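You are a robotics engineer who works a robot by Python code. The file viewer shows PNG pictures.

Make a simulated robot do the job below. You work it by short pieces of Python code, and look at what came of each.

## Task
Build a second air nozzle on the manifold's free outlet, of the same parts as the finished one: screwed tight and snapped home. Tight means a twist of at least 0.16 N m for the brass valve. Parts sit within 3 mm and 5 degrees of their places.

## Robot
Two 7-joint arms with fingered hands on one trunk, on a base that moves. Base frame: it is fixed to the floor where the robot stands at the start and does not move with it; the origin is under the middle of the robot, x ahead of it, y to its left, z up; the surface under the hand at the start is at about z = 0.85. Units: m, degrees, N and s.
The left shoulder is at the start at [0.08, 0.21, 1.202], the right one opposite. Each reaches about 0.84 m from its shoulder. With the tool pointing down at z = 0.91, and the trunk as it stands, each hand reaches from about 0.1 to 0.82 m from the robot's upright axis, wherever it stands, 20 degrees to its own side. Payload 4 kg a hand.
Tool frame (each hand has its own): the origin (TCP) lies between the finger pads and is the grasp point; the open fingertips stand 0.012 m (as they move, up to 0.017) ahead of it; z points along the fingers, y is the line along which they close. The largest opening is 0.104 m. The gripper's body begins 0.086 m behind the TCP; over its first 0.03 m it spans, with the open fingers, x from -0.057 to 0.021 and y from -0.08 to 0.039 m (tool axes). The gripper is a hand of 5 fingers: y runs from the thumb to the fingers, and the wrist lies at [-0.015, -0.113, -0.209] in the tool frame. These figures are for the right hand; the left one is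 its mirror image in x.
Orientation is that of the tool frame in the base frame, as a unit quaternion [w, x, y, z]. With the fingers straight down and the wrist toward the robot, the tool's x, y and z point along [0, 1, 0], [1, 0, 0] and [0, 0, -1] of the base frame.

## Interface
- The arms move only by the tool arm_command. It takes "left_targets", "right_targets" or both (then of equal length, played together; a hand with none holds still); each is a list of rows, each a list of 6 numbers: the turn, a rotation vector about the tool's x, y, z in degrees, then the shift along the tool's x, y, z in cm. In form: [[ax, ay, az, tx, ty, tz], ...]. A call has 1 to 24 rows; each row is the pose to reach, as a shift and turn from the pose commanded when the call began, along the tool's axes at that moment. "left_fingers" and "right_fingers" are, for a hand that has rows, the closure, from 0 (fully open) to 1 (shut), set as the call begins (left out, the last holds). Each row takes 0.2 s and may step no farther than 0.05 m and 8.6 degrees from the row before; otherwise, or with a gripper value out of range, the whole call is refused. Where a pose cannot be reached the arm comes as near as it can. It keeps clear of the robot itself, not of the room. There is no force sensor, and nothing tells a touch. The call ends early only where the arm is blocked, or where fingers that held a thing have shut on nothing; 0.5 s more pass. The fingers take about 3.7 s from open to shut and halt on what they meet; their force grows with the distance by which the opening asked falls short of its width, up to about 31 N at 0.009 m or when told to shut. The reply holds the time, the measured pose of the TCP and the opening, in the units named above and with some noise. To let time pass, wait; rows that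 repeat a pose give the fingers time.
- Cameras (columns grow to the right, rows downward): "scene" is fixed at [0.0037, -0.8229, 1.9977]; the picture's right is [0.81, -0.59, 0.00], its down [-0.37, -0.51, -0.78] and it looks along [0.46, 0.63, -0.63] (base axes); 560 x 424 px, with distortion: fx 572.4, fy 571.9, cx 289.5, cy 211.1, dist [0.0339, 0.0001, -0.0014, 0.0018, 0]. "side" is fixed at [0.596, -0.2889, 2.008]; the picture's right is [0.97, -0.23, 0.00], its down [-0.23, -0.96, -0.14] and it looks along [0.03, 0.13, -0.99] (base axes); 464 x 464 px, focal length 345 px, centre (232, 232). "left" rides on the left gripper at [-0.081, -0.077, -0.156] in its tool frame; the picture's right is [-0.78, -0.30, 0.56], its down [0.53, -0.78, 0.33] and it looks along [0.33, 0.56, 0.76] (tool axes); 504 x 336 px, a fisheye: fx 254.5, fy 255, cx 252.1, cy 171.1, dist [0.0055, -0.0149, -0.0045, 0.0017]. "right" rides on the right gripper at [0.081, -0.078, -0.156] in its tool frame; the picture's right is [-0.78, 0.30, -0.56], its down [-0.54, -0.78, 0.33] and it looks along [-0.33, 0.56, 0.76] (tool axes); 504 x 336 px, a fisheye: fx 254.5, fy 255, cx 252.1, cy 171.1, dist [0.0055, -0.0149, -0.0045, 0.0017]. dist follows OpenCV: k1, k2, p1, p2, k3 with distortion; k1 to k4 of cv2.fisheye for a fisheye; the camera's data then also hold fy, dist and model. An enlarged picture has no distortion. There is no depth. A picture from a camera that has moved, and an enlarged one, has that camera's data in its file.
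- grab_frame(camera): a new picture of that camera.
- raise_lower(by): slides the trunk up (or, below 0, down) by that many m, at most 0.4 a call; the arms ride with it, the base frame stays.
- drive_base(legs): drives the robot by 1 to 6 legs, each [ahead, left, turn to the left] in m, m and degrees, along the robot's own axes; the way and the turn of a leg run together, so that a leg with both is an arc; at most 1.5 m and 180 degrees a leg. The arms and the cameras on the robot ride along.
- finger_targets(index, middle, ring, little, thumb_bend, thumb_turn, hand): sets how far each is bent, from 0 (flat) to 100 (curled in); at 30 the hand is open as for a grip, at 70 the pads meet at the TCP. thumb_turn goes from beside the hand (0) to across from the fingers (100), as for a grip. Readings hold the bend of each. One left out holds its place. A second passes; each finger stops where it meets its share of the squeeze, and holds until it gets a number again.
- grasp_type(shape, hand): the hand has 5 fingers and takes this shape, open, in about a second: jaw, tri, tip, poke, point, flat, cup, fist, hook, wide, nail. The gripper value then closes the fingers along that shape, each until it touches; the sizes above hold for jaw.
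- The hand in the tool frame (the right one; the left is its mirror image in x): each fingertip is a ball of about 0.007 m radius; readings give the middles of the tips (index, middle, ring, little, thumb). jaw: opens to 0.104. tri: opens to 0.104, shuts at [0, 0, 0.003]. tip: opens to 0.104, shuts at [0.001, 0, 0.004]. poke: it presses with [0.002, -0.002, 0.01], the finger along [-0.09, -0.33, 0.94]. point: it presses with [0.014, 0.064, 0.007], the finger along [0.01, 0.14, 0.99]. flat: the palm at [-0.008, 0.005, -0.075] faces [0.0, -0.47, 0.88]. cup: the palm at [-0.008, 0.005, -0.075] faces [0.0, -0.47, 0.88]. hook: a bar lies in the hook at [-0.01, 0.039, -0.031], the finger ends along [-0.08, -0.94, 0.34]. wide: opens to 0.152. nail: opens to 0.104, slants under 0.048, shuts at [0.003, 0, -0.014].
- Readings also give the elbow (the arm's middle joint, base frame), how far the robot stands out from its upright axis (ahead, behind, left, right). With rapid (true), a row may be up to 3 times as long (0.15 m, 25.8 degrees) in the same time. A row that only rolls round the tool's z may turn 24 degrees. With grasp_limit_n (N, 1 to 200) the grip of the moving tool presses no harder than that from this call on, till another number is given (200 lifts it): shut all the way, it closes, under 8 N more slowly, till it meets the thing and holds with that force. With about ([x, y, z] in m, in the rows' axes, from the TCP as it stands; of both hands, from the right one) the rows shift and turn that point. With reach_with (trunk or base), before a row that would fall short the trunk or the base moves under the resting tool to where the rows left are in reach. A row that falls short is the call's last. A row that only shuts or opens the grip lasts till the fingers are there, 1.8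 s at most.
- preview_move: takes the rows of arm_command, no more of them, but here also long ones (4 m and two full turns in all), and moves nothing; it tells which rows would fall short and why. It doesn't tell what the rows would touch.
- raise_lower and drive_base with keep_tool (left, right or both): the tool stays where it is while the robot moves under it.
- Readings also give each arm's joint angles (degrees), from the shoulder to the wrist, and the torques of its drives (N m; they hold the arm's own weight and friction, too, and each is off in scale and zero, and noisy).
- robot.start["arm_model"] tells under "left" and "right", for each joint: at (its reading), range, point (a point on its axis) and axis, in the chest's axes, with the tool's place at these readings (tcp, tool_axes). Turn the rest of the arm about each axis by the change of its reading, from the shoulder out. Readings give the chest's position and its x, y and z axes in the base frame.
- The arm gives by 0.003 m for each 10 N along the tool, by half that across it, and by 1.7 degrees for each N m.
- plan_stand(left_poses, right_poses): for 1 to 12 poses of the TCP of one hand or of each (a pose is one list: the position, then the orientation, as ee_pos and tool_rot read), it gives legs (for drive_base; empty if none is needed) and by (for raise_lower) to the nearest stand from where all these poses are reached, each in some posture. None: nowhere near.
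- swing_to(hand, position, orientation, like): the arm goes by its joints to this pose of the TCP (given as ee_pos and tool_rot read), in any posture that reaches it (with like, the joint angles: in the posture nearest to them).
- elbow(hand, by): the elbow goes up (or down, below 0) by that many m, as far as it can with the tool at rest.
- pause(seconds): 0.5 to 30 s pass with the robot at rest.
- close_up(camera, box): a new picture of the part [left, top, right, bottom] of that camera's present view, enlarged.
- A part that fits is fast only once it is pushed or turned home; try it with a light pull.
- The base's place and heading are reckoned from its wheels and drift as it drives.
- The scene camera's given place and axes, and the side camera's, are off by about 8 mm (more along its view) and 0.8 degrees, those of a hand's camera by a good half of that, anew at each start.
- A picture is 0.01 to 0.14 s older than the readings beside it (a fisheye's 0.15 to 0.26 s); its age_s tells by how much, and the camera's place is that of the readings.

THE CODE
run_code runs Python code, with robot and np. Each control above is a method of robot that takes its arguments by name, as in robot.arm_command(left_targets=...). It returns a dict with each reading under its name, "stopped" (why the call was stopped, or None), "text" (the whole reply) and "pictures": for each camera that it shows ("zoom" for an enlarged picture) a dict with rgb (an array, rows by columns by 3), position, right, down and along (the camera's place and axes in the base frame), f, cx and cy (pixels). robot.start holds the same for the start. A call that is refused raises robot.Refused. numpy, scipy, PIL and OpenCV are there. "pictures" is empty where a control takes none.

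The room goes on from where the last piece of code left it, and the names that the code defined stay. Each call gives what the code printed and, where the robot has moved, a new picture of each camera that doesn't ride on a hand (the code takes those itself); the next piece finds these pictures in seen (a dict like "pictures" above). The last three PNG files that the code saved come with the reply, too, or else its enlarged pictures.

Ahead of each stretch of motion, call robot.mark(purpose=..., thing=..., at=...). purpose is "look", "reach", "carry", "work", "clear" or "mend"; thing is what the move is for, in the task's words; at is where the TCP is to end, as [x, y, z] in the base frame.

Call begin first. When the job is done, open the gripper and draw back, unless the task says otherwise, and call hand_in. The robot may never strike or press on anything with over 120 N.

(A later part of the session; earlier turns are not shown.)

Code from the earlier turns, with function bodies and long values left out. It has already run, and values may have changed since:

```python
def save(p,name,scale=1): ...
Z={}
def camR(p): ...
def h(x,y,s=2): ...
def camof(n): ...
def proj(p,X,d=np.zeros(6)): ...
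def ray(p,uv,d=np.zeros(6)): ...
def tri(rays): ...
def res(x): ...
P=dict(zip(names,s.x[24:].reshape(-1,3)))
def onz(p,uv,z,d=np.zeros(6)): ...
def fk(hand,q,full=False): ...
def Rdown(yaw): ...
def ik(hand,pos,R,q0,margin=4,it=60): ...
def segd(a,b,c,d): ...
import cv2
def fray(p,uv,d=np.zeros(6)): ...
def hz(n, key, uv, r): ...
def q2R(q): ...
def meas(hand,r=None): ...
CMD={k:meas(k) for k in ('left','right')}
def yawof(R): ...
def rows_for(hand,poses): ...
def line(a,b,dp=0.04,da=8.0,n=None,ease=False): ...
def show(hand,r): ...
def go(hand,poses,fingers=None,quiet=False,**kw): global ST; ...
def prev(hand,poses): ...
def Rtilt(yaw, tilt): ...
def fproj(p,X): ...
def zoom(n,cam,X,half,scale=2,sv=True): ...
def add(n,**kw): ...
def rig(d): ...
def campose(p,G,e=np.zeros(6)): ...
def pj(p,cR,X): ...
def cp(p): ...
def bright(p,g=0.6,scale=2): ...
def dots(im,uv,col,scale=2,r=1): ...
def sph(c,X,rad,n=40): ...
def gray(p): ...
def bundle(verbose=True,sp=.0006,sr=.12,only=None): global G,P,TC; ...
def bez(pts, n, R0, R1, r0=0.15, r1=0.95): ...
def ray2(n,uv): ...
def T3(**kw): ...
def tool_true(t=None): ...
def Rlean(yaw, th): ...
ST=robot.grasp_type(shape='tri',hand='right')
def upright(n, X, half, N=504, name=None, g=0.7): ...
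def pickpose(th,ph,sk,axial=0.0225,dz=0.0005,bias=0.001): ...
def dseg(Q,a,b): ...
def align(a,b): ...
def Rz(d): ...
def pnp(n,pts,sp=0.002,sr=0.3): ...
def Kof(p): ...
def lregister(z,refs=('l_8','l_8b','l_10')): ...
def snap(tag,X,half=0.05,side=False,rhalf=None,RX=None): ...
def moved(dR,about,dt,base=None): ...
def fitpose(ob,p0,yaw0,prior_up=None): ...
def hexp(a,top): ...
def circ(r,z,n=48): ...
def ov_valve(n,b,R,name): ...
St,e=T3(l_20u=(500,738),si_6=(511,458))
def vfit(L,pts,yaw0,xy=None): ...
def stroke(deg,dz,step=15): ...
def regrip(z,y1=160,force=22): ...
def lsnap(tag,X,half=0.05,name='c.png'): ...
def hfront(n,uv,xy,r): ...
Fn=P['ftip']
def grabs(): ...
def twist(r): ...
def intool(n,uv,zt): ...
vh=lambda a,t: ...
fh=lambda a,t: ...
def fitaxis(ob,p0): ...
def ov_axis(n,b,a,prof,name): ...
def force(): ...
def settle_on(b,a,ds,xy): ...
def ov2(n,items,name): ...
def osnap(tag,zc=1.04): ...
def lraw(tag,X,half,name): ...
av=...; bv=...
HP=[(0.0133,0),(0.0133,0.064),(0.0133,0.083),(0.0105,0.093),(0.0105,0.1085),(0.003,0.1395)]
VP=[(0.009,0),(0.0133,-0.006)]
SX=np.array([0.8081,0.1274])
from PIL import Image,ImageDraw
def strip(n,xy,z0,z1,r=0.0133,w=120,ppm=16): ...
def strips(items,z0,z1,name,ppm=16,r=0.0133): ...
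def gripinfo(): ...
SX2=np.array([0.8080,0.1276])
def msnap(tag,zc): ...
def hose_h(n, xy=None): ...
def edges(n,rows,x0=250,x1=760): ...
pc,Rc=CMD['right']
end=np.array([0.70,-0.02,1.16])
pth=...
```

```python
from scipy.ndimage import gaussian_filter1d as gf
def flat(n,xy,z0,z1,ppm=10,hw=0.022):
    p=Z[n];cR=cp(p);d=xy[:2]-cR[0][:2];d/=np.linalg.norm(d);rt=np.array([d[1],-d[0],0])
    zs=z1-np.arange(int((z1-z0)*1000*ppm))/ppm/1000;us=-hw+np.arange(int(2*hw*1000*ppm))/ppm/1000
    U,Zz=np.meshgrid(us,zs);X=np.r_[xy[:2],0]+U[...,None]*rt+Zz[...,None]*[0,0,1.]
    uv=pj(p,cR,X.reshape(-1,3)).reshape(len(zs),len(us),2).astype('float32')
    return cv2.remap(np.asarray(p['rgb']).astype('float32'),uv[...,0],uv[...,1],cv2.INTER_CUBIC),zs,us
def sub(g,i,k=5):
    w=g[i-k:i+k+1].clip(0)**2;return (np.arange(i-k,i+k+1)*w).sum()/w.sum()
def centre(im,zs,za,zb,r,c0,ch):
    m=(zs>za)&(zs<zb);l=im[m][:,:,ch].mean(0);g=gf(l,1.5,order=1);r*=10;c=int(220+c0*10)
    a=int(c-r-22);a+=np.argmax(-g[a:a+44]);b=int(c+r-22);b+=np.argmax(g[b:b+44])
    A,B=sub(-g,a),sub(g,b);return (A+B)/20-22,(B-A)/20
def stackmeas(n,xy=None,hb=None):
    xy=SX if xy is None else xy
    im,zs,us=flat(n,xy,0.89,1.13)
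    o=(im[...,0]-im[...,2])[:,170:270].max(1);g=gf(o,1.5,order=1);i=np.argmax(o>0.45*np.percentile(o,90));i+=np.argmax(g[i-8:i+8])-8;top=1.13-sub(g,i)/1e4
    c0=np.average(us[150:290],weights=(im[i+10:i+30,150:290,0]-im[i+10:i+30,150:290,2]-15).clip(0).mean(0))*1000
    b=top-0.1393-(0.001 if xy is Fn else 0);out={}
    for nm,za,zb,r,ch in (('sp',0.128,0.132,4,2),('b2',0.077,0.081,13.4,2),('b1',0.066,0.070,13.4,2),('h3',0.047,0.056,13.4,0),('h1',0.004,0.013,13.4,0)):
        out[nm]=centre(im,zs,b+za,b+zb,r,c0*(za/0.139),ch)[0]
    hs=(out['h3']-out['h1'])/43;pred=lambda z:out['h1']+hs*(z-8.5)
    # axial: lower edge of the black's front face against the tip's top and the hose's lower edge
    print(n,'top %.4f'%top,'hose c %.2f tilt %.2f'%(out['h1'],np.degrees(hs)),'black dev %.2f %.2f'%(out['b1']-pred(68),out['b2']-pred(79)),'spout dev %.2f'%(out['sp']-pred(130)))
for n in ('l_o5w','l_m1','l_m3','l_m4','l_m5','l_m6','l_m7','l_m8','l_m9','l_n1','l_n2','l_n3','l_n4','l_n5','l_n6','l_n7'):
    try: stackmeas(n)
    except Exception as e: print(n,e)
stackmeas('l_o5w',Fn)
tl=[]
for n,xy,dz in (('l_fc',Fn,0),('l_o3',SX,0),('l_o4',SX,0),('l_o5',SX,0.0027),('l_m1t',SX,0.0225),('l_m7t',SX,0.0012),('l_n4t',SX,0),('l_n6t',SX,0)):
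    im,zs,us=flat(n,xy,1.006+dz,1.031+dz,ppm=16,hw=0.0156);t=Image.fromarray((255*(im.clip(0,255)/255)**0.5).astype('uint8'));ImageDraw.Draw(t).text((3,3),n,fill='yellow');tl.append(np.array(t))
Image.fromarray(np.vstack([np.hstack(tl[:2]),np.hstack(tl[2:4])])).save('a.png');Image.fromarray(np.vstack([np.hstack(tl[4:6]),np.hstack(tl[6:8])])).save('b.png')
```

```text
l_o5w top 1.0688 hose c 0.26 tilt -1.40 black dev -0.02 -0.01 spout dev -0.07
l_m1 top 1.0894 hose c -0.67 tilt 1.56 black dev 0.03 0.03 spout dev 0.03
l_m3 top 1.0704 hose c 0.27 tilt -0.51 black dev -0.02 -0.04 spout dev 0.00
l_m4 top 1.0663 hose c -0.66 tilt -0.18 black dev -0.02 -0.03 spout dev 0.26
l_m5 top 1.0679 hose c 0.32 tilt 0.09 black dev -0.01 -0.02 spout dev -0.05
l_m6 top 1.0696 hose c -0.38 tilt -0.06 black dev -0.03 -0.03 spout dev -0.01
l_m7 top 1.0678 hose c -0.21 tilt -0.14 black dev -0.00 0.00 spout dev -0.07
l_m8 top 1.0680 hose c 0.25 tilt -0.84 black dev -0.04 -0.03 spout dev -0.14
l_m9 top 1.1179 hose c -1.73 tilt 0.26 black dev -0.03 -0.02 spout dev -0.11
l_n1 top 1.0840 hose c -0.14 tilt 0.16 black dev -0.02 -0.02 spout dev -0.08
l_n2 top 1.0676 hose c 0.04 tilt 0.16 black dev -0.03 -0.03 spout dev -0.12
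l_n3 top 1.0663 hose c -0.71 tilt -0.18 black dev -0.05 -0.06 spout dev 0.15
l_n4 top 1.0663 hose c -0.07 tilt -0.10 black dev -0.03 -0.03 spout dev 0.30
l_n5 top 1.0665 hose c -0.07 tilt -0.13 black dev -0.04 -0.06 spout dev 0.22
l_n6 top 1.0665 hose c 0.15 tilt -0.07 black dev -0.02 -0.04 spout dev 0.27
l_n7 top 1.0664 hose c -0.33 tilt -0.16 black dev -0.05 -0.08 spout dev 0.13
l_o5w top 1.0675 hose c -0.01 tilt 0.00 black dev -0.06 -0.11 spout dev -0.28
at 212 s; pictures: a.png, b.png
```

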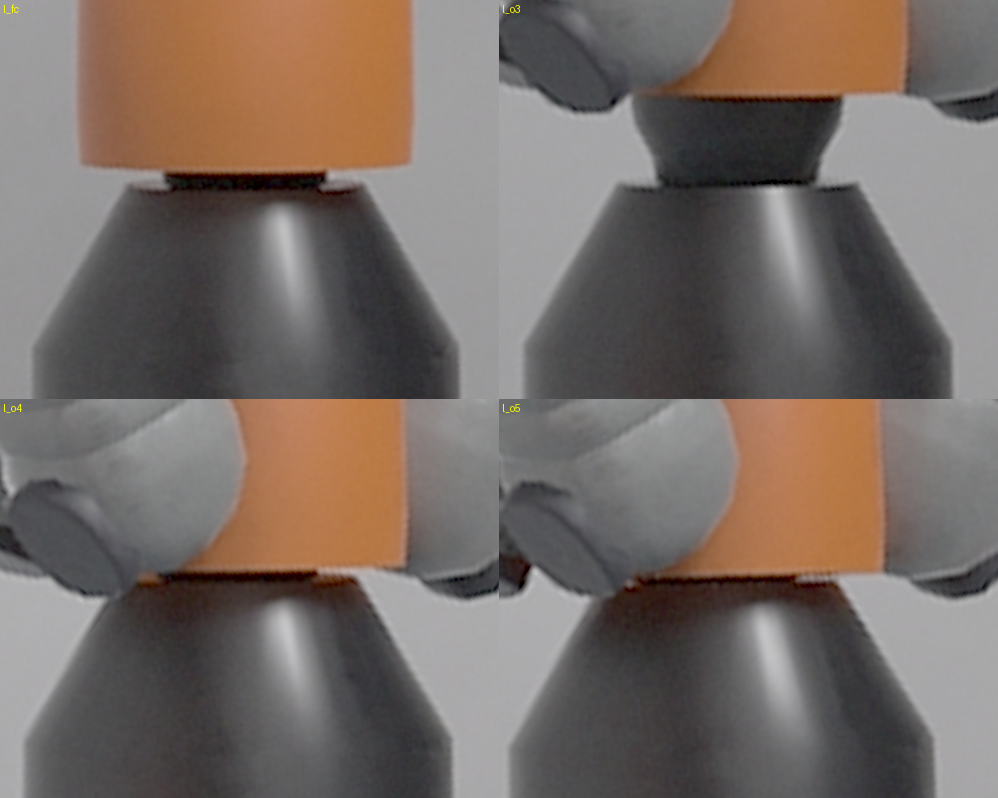

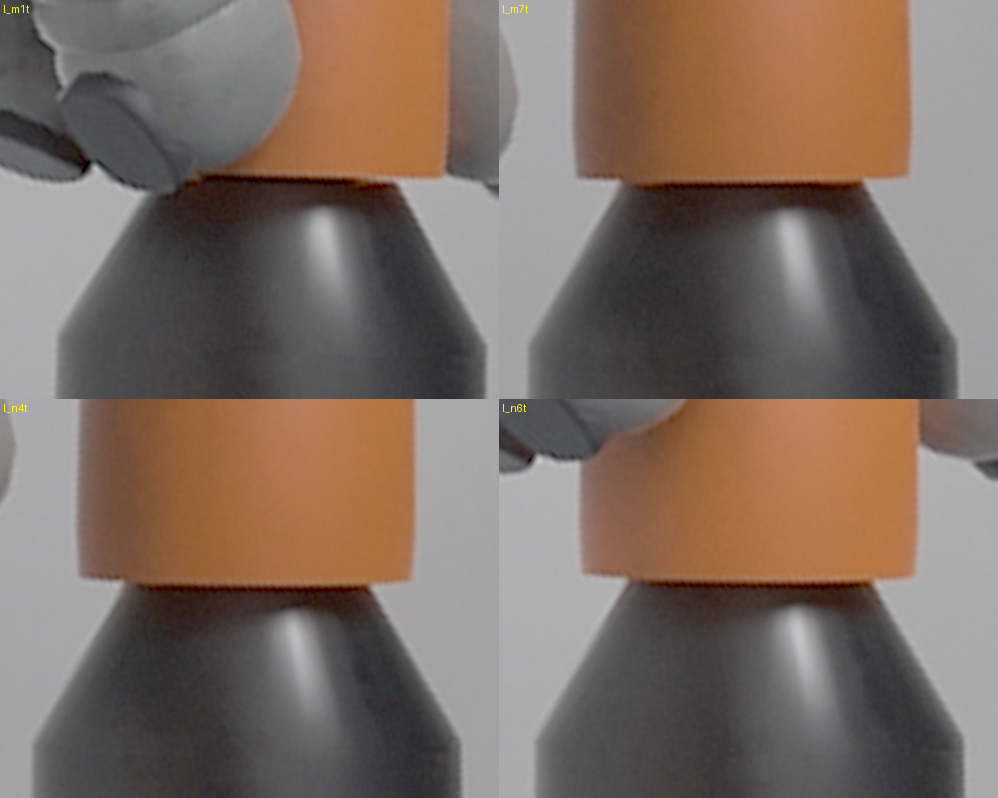

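```python
pc,Rc=CMD['right']
g=np.array([0.8065,0.1275,1.0368])
robot.mark(purpose="work",thing="pointed orange tip",at=[float(v) for v in g+[0,0,0.004]])
r=go('right',[(pc+(g-pc)*u,Rc) for u in (0.0,0.4,0.85,1)],fingers=0.78,quiet=True)
TAU0=np.array(ST['right_joint torques']);print(TAU0)
r=go('right',[(g,Rc)]*5,fingers=1.0,grasp_limit_n=8);force()
msnap('p1',0.975);print(hose_h('l_p1v'));stackmeas('l_p1')
lraw('p1t',np.r_[St[:2],1.035],0.043,'b.png')
```

```text
[-0.76  8.82  5.58  0.14 -0.26  1.1  -0.08]
t=215.6 right pos [0.8077 0.1269 1.0367] err_mm [ 1.2 -0.6 -0.1] rot_err [-0.19 -0.21 -0.06] yaw 44.9 open 0.0141 stopped None
   q [46.4, 94.3, -84.7, 109.0, 84.0, -55.2, 22.3] tau [-1.16, 9.45, 5.74, -0.35, -0.28, 1.23, -0.08] chest z 1.203
force by hand [0.5 0.4 0.4]
l_p1 [268, 47, 395, 174] 794.9 -49.7 486.6 [0.6797 0.4994 1.0403]
l_p1v [325, 113, 379, 168] 1880.1 -546.8 501.9 [0.6797 0.4994 1.0403]
r_p1z [153, 165, 288, 299] 829.2 374.9 20.8 [0.6955 0.1209 1.1931]
centre [-0.9  1. ] d 16.0 [65.0, 65.0, 100.0, 100.0, 65.0, 100.0]
(np.float64(8.03), np.float64(29.03))
l_p1 top 1.0665 hose c -0.21 tilt -0.19 black dev -0.03 -0.06 spout dev 0.19
l_p1t [283, 54, 344, 115] 1709.2 -203.7 888.0 [0.6797 0.4994 1.0403]
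at 216 s; pictures: scene, side, a.png, c.png, b.png
```

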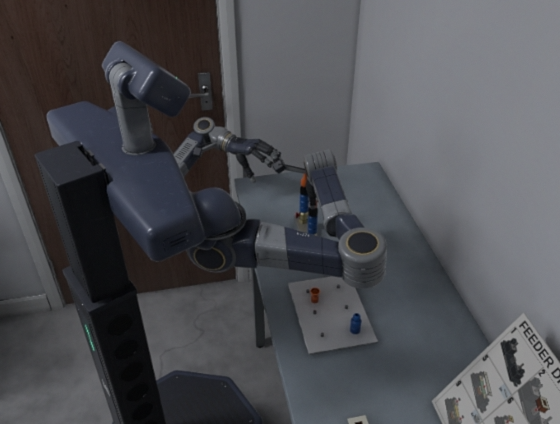

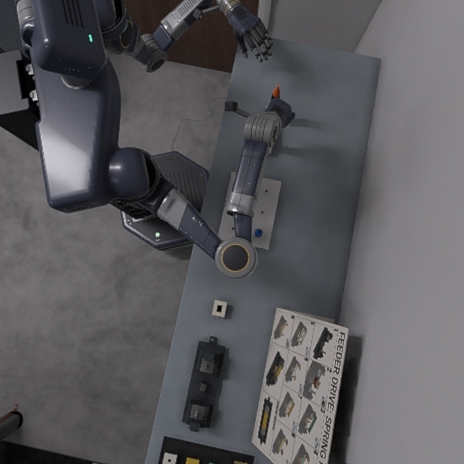

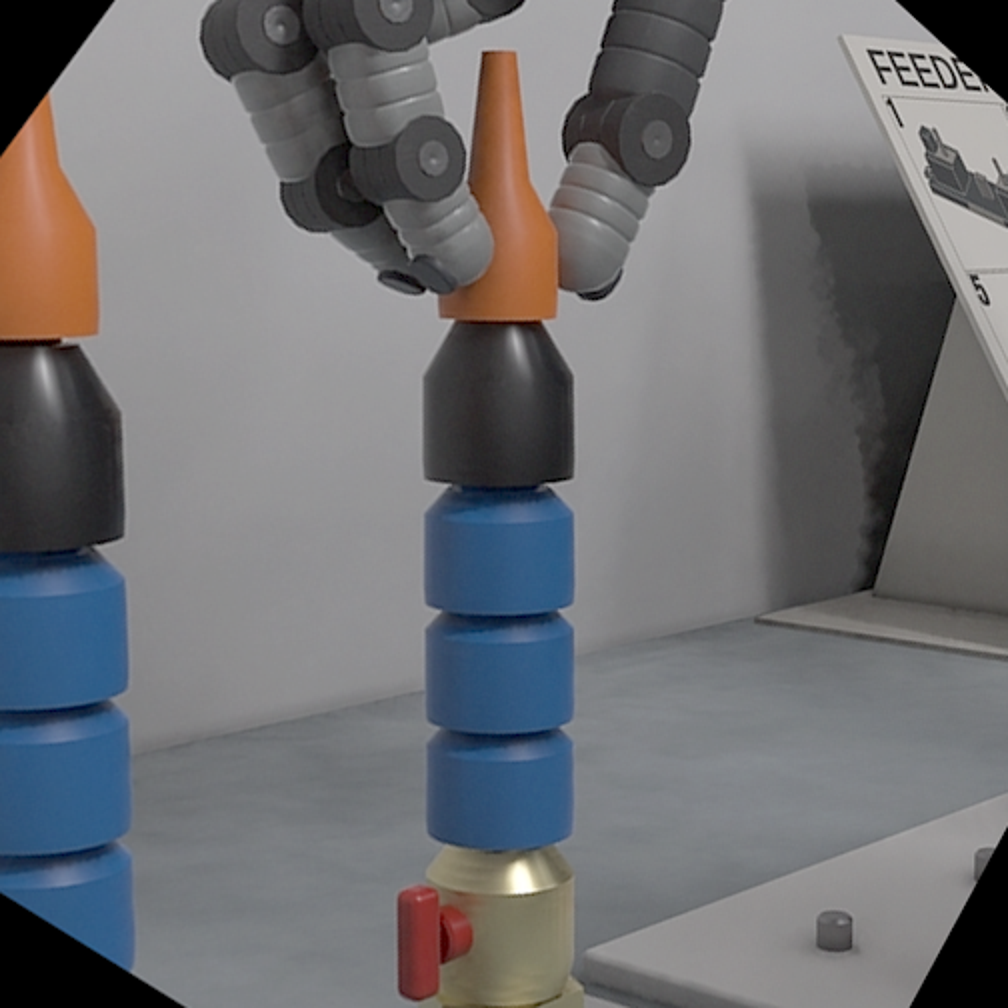

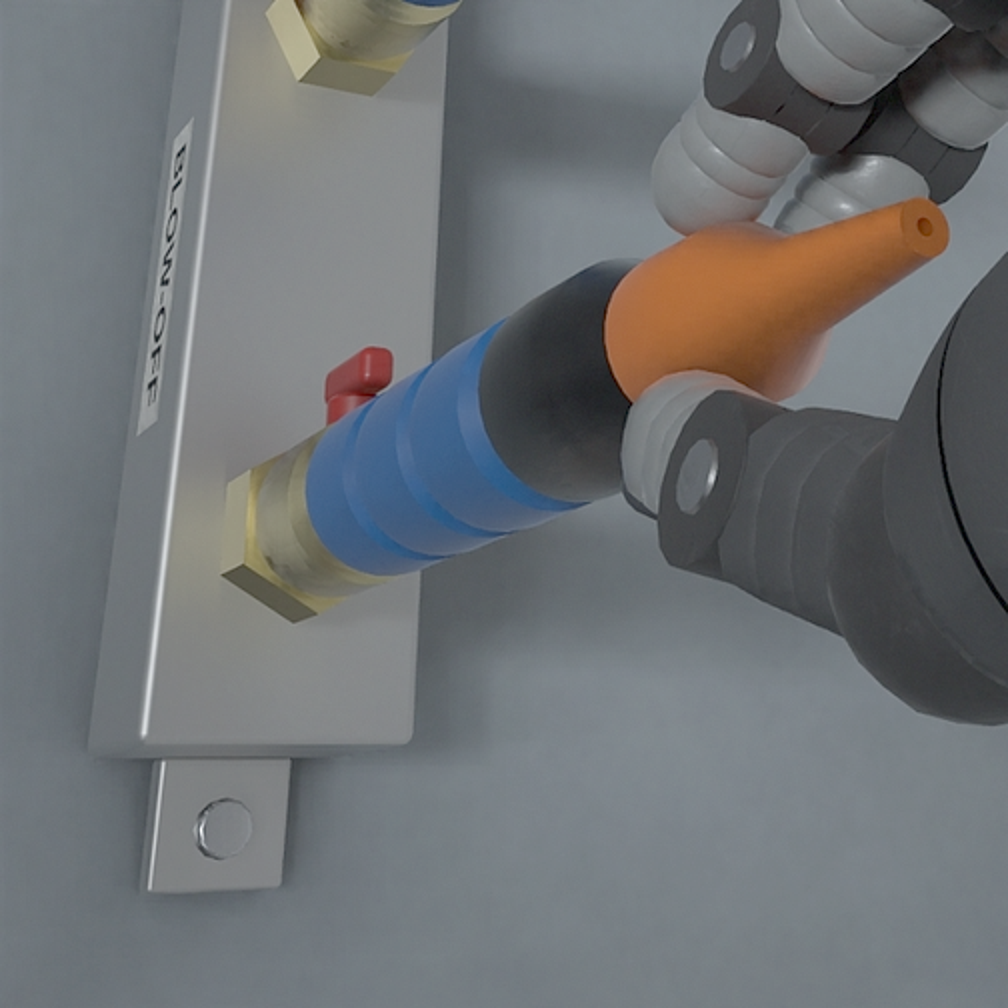

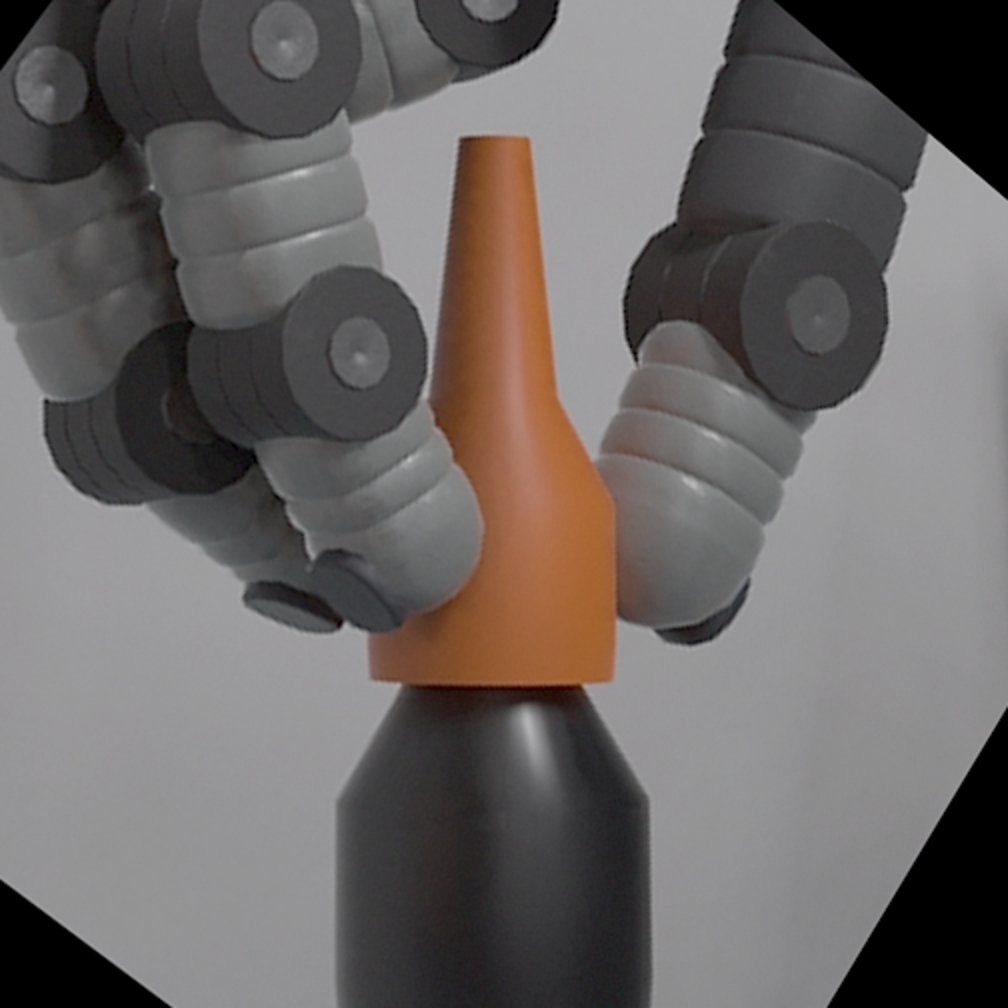

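```python
pc,Rc=CMD['right']
r=go('right',[(pc+[0,0,d],Rc) for d in (0.0007,0.0015,0.0023,0.003,0.003,0.003)]);force()
msnap('p2',0.975);print(hose_h('l_p2v'));stackmeas('l_p2')
lraw('p2t',np.r_[St[:2],1.035],0.043,'b.png')
```

```text
t=217.0 right pos [0.8068 0.1275 1.0381] err_mm [ 0.3  0.  -1.7] rot_err [-0.19 -0.21 -0.06] yaw 44.9 open 0.0144 stopped None
   q [46.3, 94.5, -84.4, 108.8, 84.3, -55.5, 22.2] tau [-0.95, 8.77, 5.56, 0.16, -0.36, 1.23, -0.07] chest z 1.203
force by hand [ 0.8  0.8 -0.5]
l_p2 [268, 47, 395, 174] 794.9 -49.7 486.6 [0.6798 0.4995 1.0402]
l_p2v [325, 113, 379, 168] 1880.1 -546.8 501.9 [0.6798 0.4995 1.0402]
r_p2z [153, 167, 287, 300] 833.5 377.7 14.0 [0.695  0.122  1.1956]
centre [0.1 0.7] d 15.6 [65.0, 65.0, 100.0, 100.0, 65.0, 100.0]
(np.float64(11.04), np.float64(31.99))
l_p2 top 1.0695 hose c -0.53 tilt -0.98 black dev -0.04 -0.02 spout dev 0.31
l_p2t [283, 54, 344, 115] 1709.2 -203.7 888.0 [0.6798 0.4995 1.0402]
at 217 s; pictures: scene, side, a.png, c.png, b.png
```

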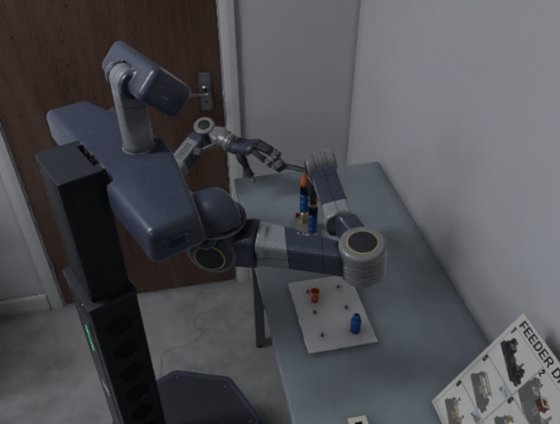

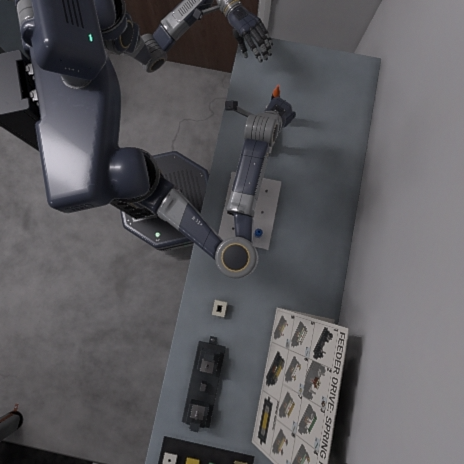

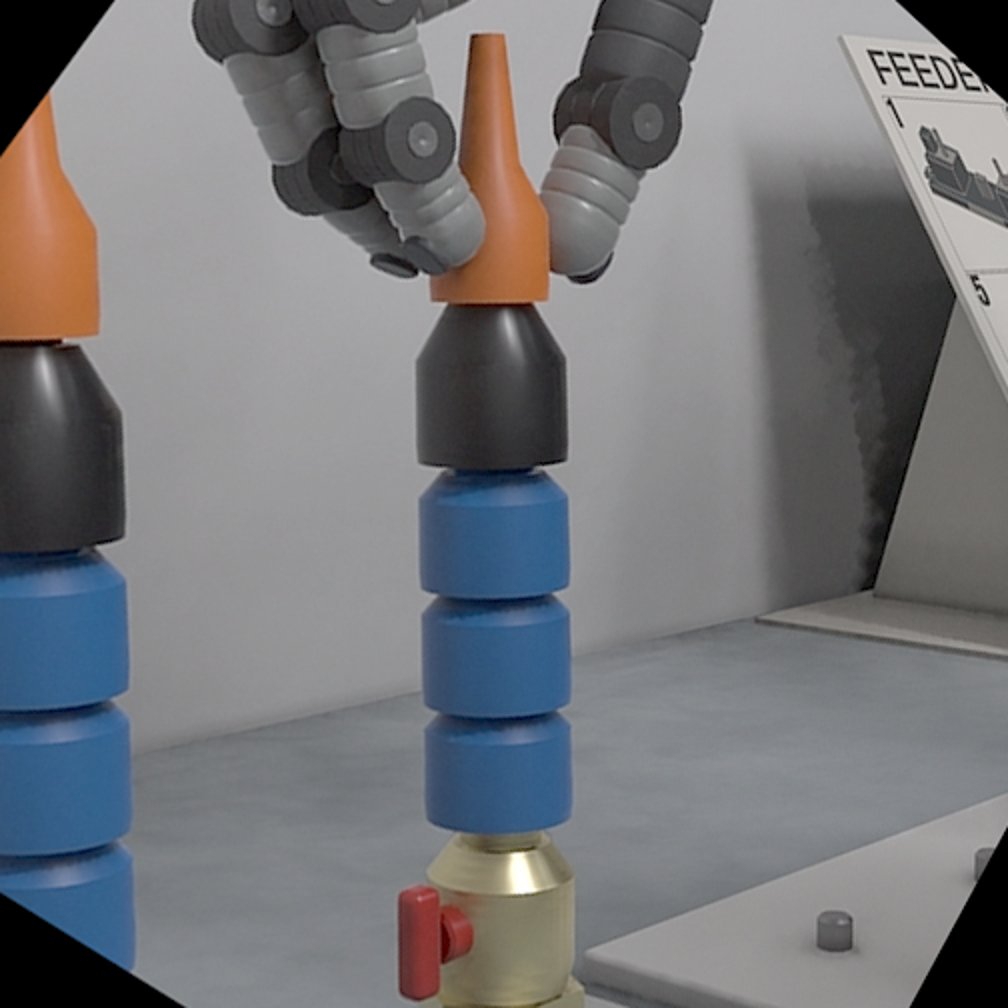

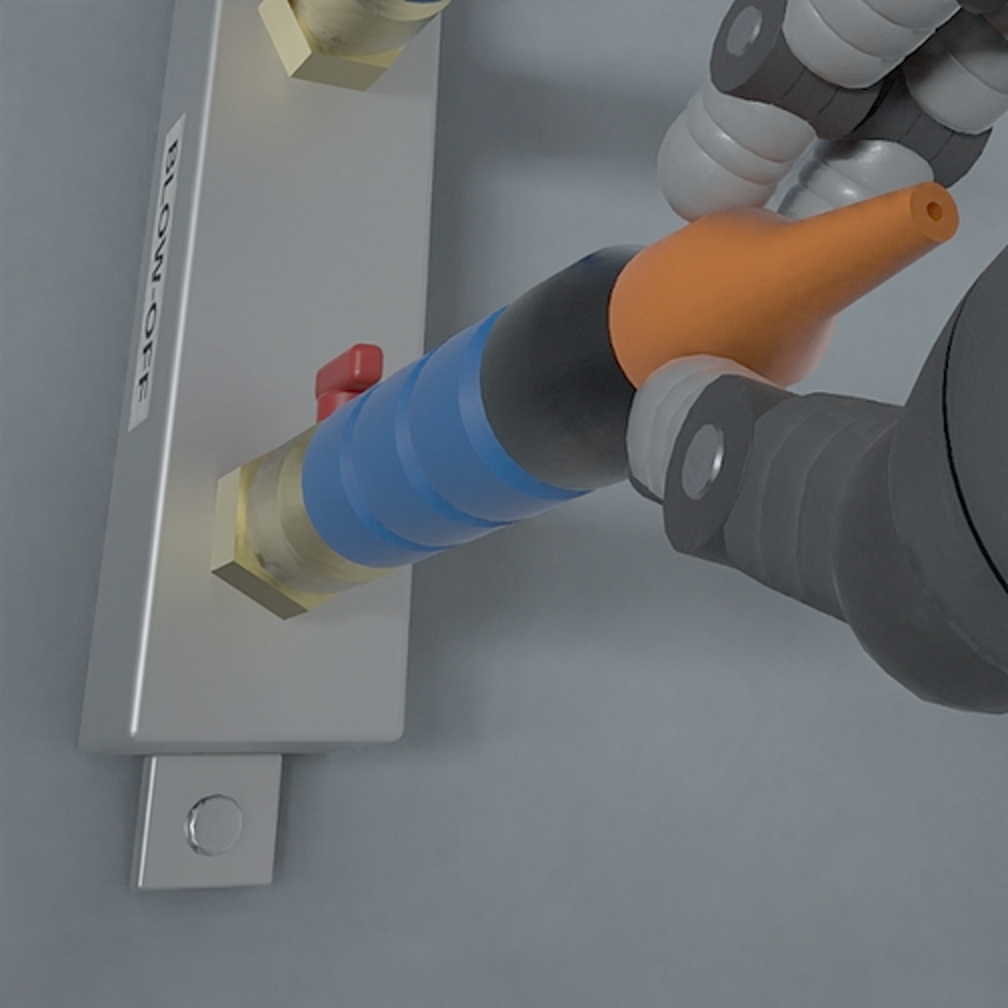

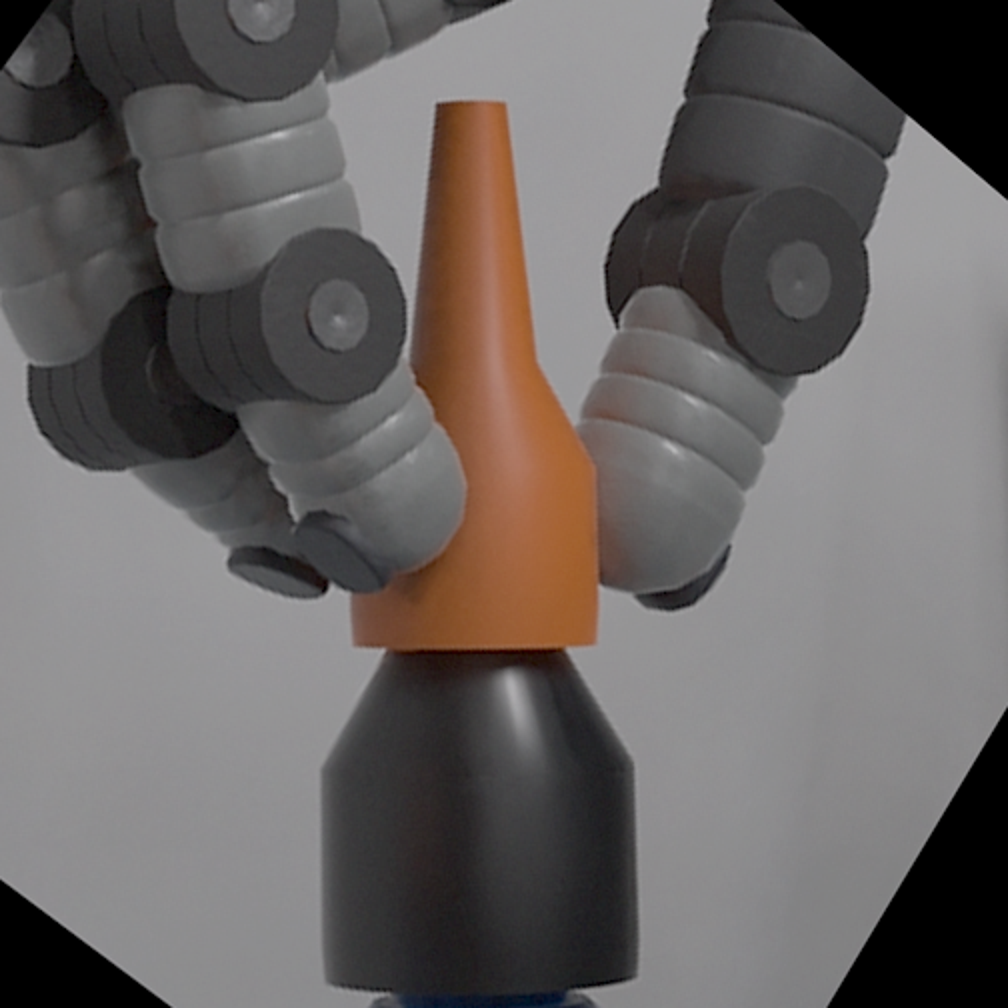

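```python
pc,Rc=CMD['right']
sh=np.array([-0.0008,-0.0002,0])
robot.mark(purpose="mend",thing="blue hose, with adapter and tip, on the brass valve",at=[float(v) for v in pc+sh+[0,0,0.024]])
r=go('right',[(pc+sh+[0,0,d],Rc) for d in (0.002,0.007,0.014,0.021,0.024,0.024,0.024)]);force()
lraw('q1',np.r_[St[:2],1.012],0.09,'a.png')
lraw('q1v',np.r_[St[:2],0.945],0.04,'b.png')
z=zoom('r_q1z','right',np.r_[St[:2],1.012],0.064,sv=False);bright(z).save('c.png');gripinfo();stackmeas('l_q1')
```

```text
t=218.5 right pos [0.805  0.1274 1.0632] err_mm [-0.7  0.1 -0.6] rot_err [-0.19 -0.21 -0.06] yaw 44.9 open 0.0144 stopped None
   q [46.5, 96.6, -80.5, 108.3, 87.9, -58.4, 21.5] tau [-0.7, 8.91, 5.65, -0.64, -0.22, 1.06, -0.03] chest z 1.203
force by hand [-0.  -0.2  0.4]
l_q1 [259, 33, 386, 161] 790.3 -19.2 535.2 [0.6798 0.4995 1.0402]
l_q1v [319, 105, 375, 161] 1876.6 -505.2 560.9 [0.6798 0.4995 1.0402]
r_q1z [152, 163, 290, 302] 795.5 369.1 26.5 [0.6945 0.1214 1.2187]
centre [-0.3  0.6] d 15.5 [65.0, 65.0, 100.0, 100.0, 65.0, 100.0]
l_q1 top 1.0931 hose c 0.11 tilt 0.00 black dev -0.01 0.02 spout dev 0.39
at 219 s; pictures: scene, side, a.png, b.png, c.png
```

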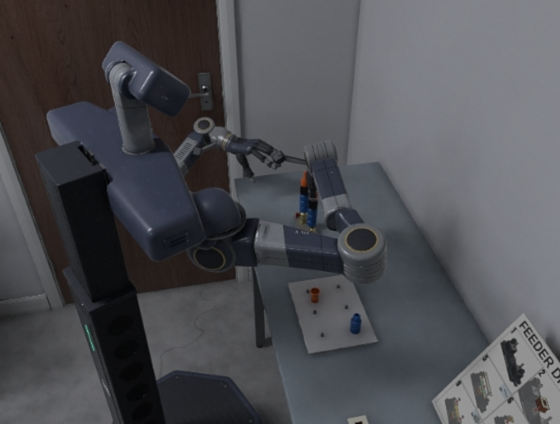

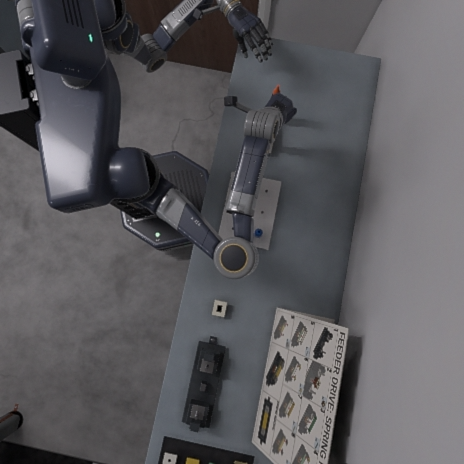

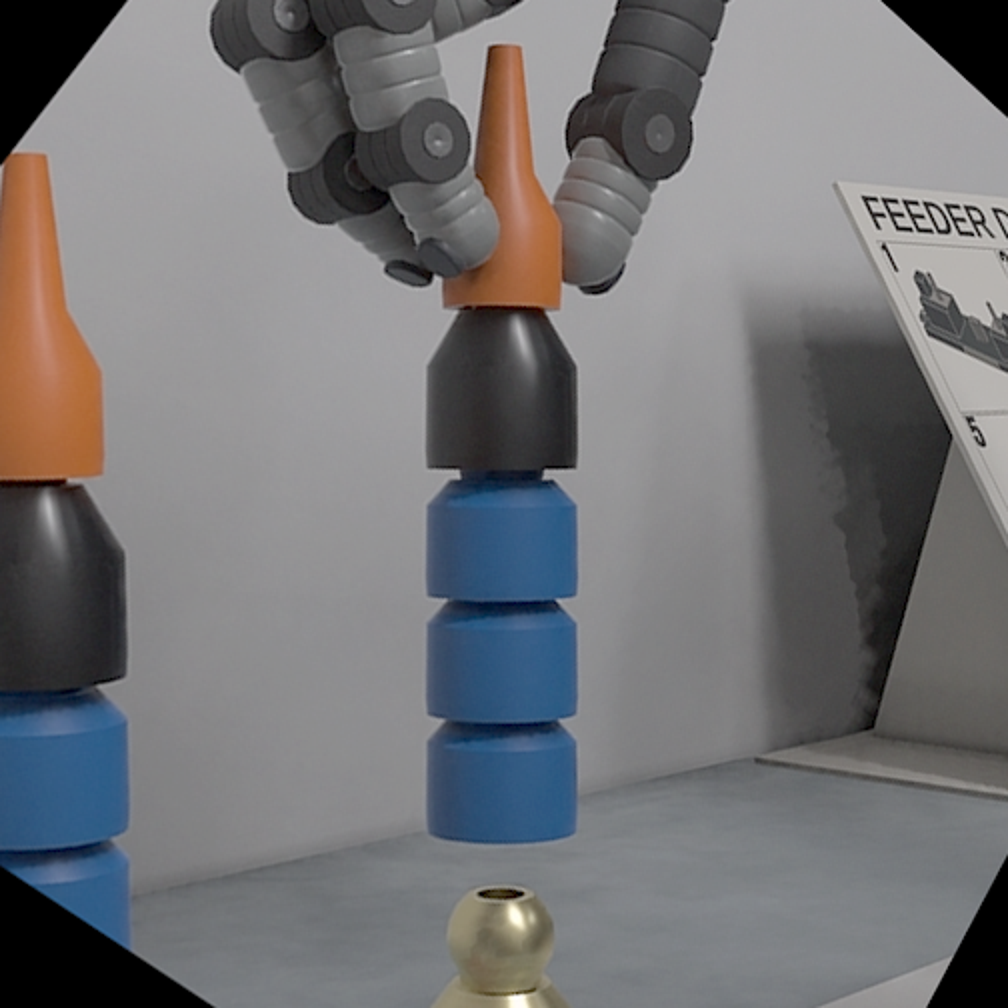

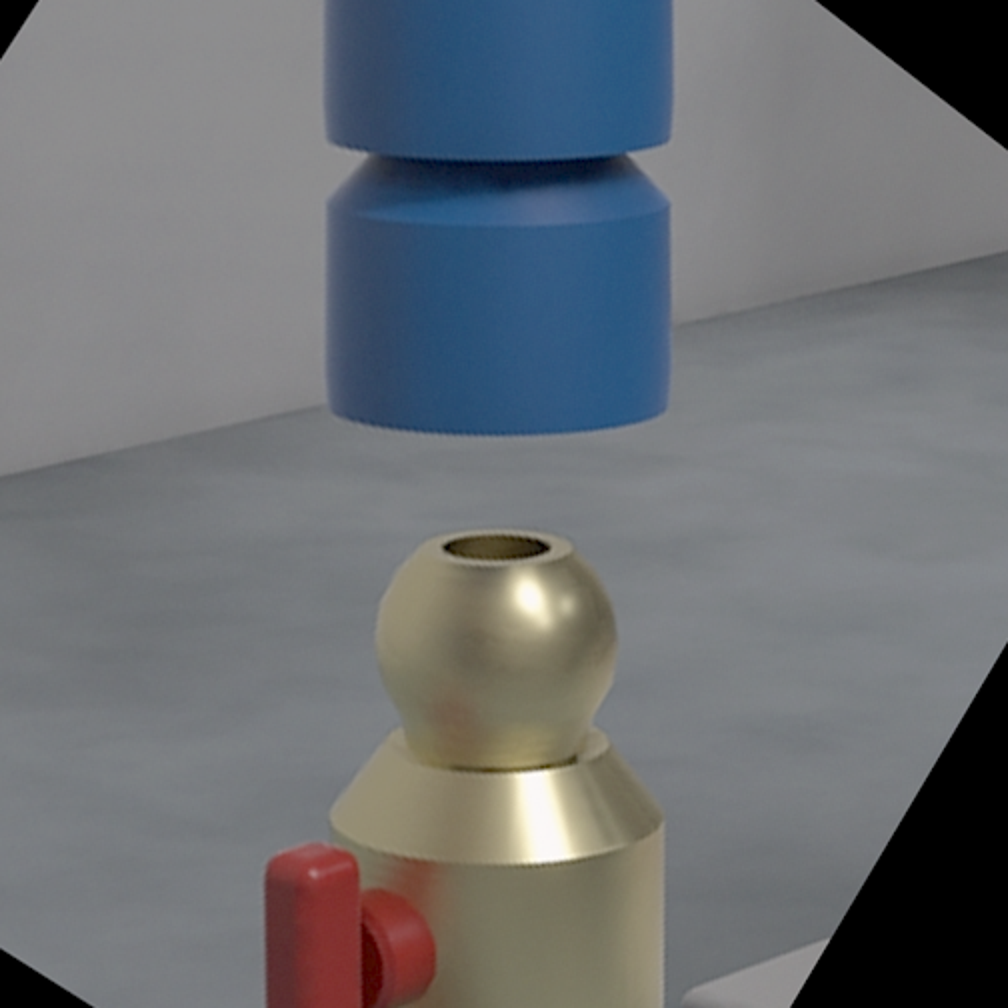

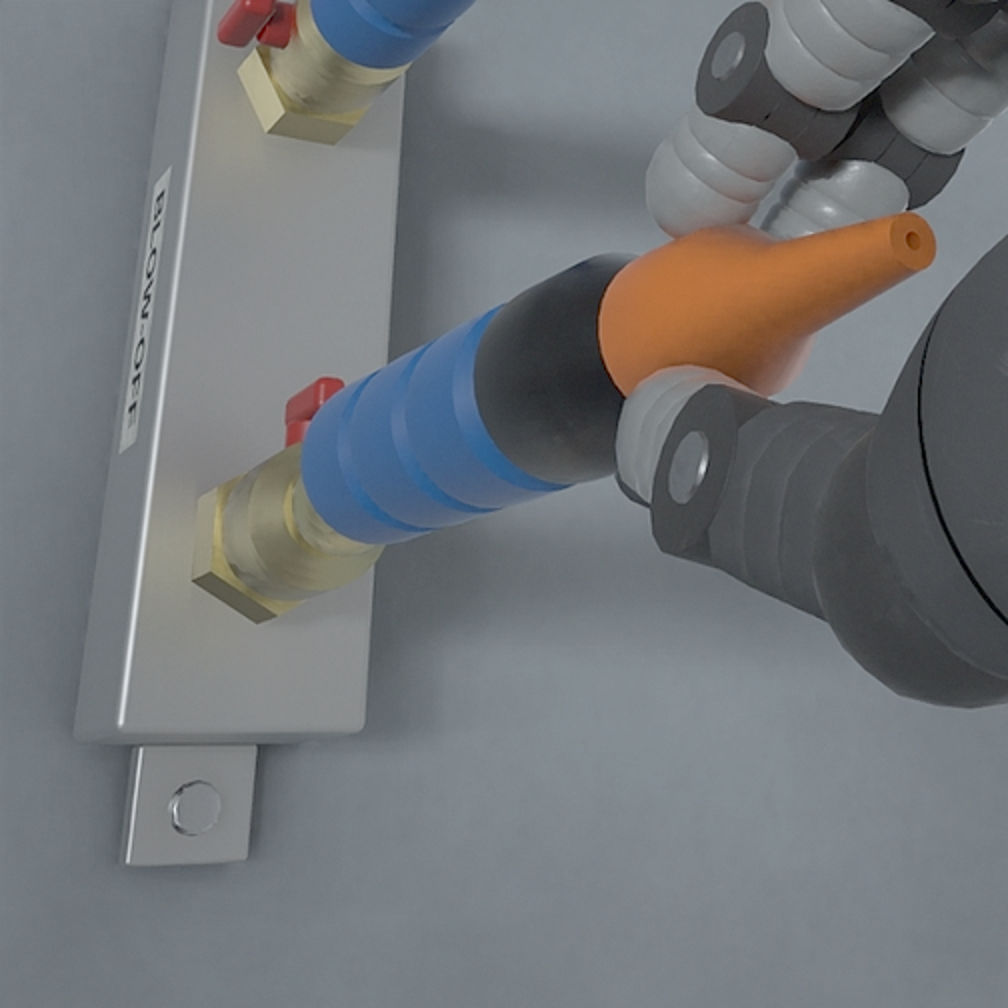

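```python
pnp('r_q1z',[(vh(60,0),(198,498)),(vh(60,1),(217,488)),(vh(120,0),(191,579)),(vh(120,1),(211,571)),(vh(180,0),(256,624)),(vh(180,1),(278,616)),(fh(0,0),(237,70)),(fh(0,1),(257,49)),(fh(60,0),(266,134)),(fh(60,1),(286,113)),(fh(120,0),(333,144)),(fh(120,1),(354,125)),(P['bolt'],(196,808))])
bh,ah=fitaxis([('l_q1u','sil',0.0133,[(427,365),(427,463),(577,365),(577,463)]),('l_q1vu','sil',0.0133,[(324,10),(328,390),(674,10),(670,390)]),('l_q1vu','rim',(0.0133,0),[(499,435)]),('l_q1u','rim',(0.0105,0.093),[(443,306),(561,307)]),
 ('r_q1z','rim',(0.0105,0.093),[(598,325),(604,365),(611,284)]),('r_q1z','rim',(0.0133,0.064),[(473,377),(483,334),(487,432),(524,472)]),
 ('r_q1z','rim',(0.0133,0),[(301,460),(309,425),(310,502),(331,530),(358,543)])],np.r_[St[:2],0.953])
ov2('r_q1z',[(bh,ah,HP,'lime'),(bv,av,VP,'red')],'a.png')
print('mouth off',(bh[:2]-SX)*1000,'grip off',((bh+ah*0.105)[:2]-SX)*1000, tool_true()[0])
```

```text
pnp [-1.01 -3.77  2.36] [ 0.07 -0.1   0.14] rms 0.64
base [0.8066 0.131  0.9539] off mm [-0.96  3.4 ] tilt [ 0.75 -1.98] rms 0.75
mouth off [-1.5467  3.6199] grip off [-0.1667 -0.0134] [0.804  0.1236 1.0656]
at 219 s; pictures: a.png
```

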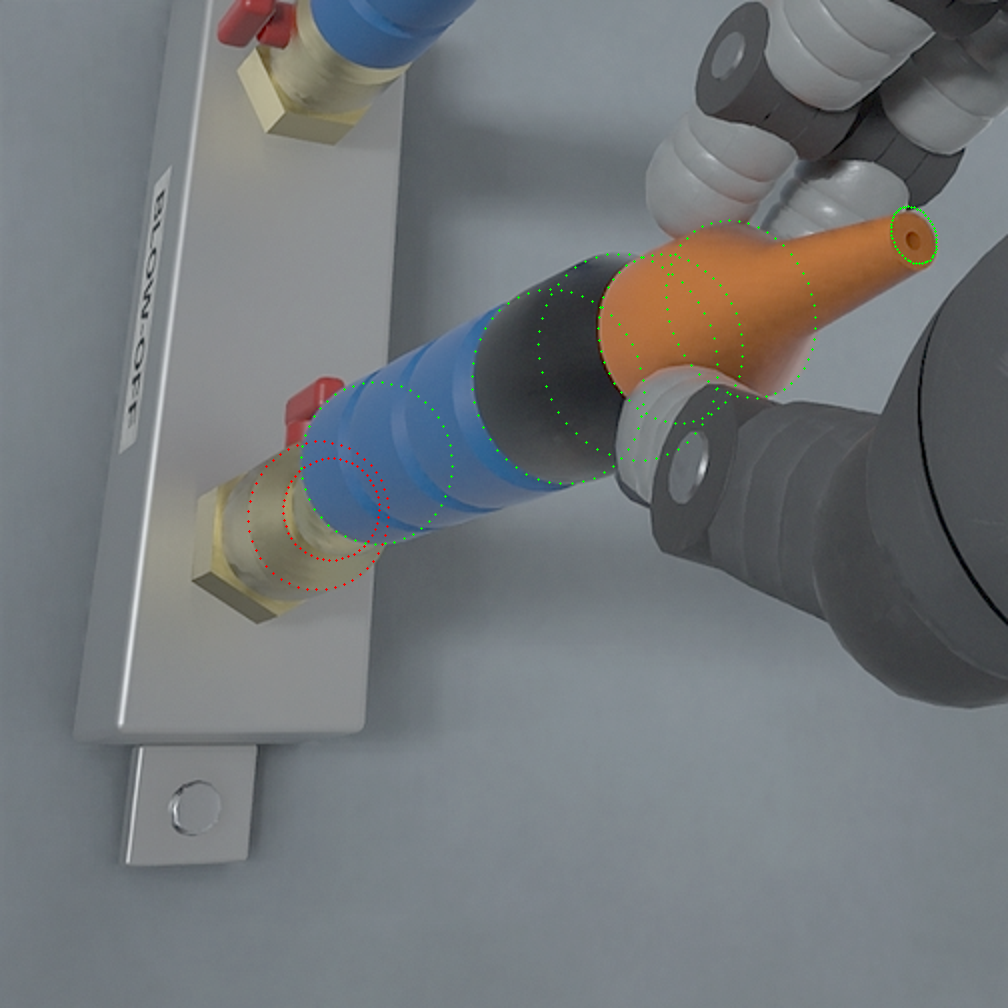

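```python
ps=settle_on(bh,ah,[0.002,0.005,0.0085,0.011,0.0115,0.0115],SX2)
robot.mark(purpose="mend",thing="blue hose, with adapter and tip, on the brass valve",at=[float(v) for v in ps[-1][0]-[0,0,0.015]])
r=go('right',ps);TAU0=np.array(ST['right_joint torques'])
msnap('q2',0.99);stackmeas('l_q2')
```

```text
t=219.8 right pos [0.8055 0.1287 1.0516] err_mm [-0.2  1.  -0.7] rot_err [0.12 0.11 0.08] yaw 45.1 open 0.0143 stopped None
   q [45.5, 97.4, -82.7, 108.8, 85.9, -57.6, 23.1] tau [-0.87, 8.61, 5.8, -0.3, -0.32, 1.05, -0.09] chest z 1.2019
l_q2 [263, 39, 390, 166] 796.8 -34.3 516.9 [0.6798 0.4995 1.0403]
l_q2v [325, 113, 379, 168] 1880.1 -546.8 501.9 [0.6798 0.4995 1.0403]
r_q2z [154, 163, 288, 297] 834.2 373.1 27.7 [0.6928 0.1251 1.2071]
centre [-0.1  1.7] d 15.4 [65.0, 65.0, 100.0, 100.0, 65.0, 100.0]
l_q2 top 1.0826 hose c -0.38 tilt -0.08 black dev -0.02 0.00 spout dev 0.38
at 220 s; pictures: scene, side, a.png, b.png, c.png
```

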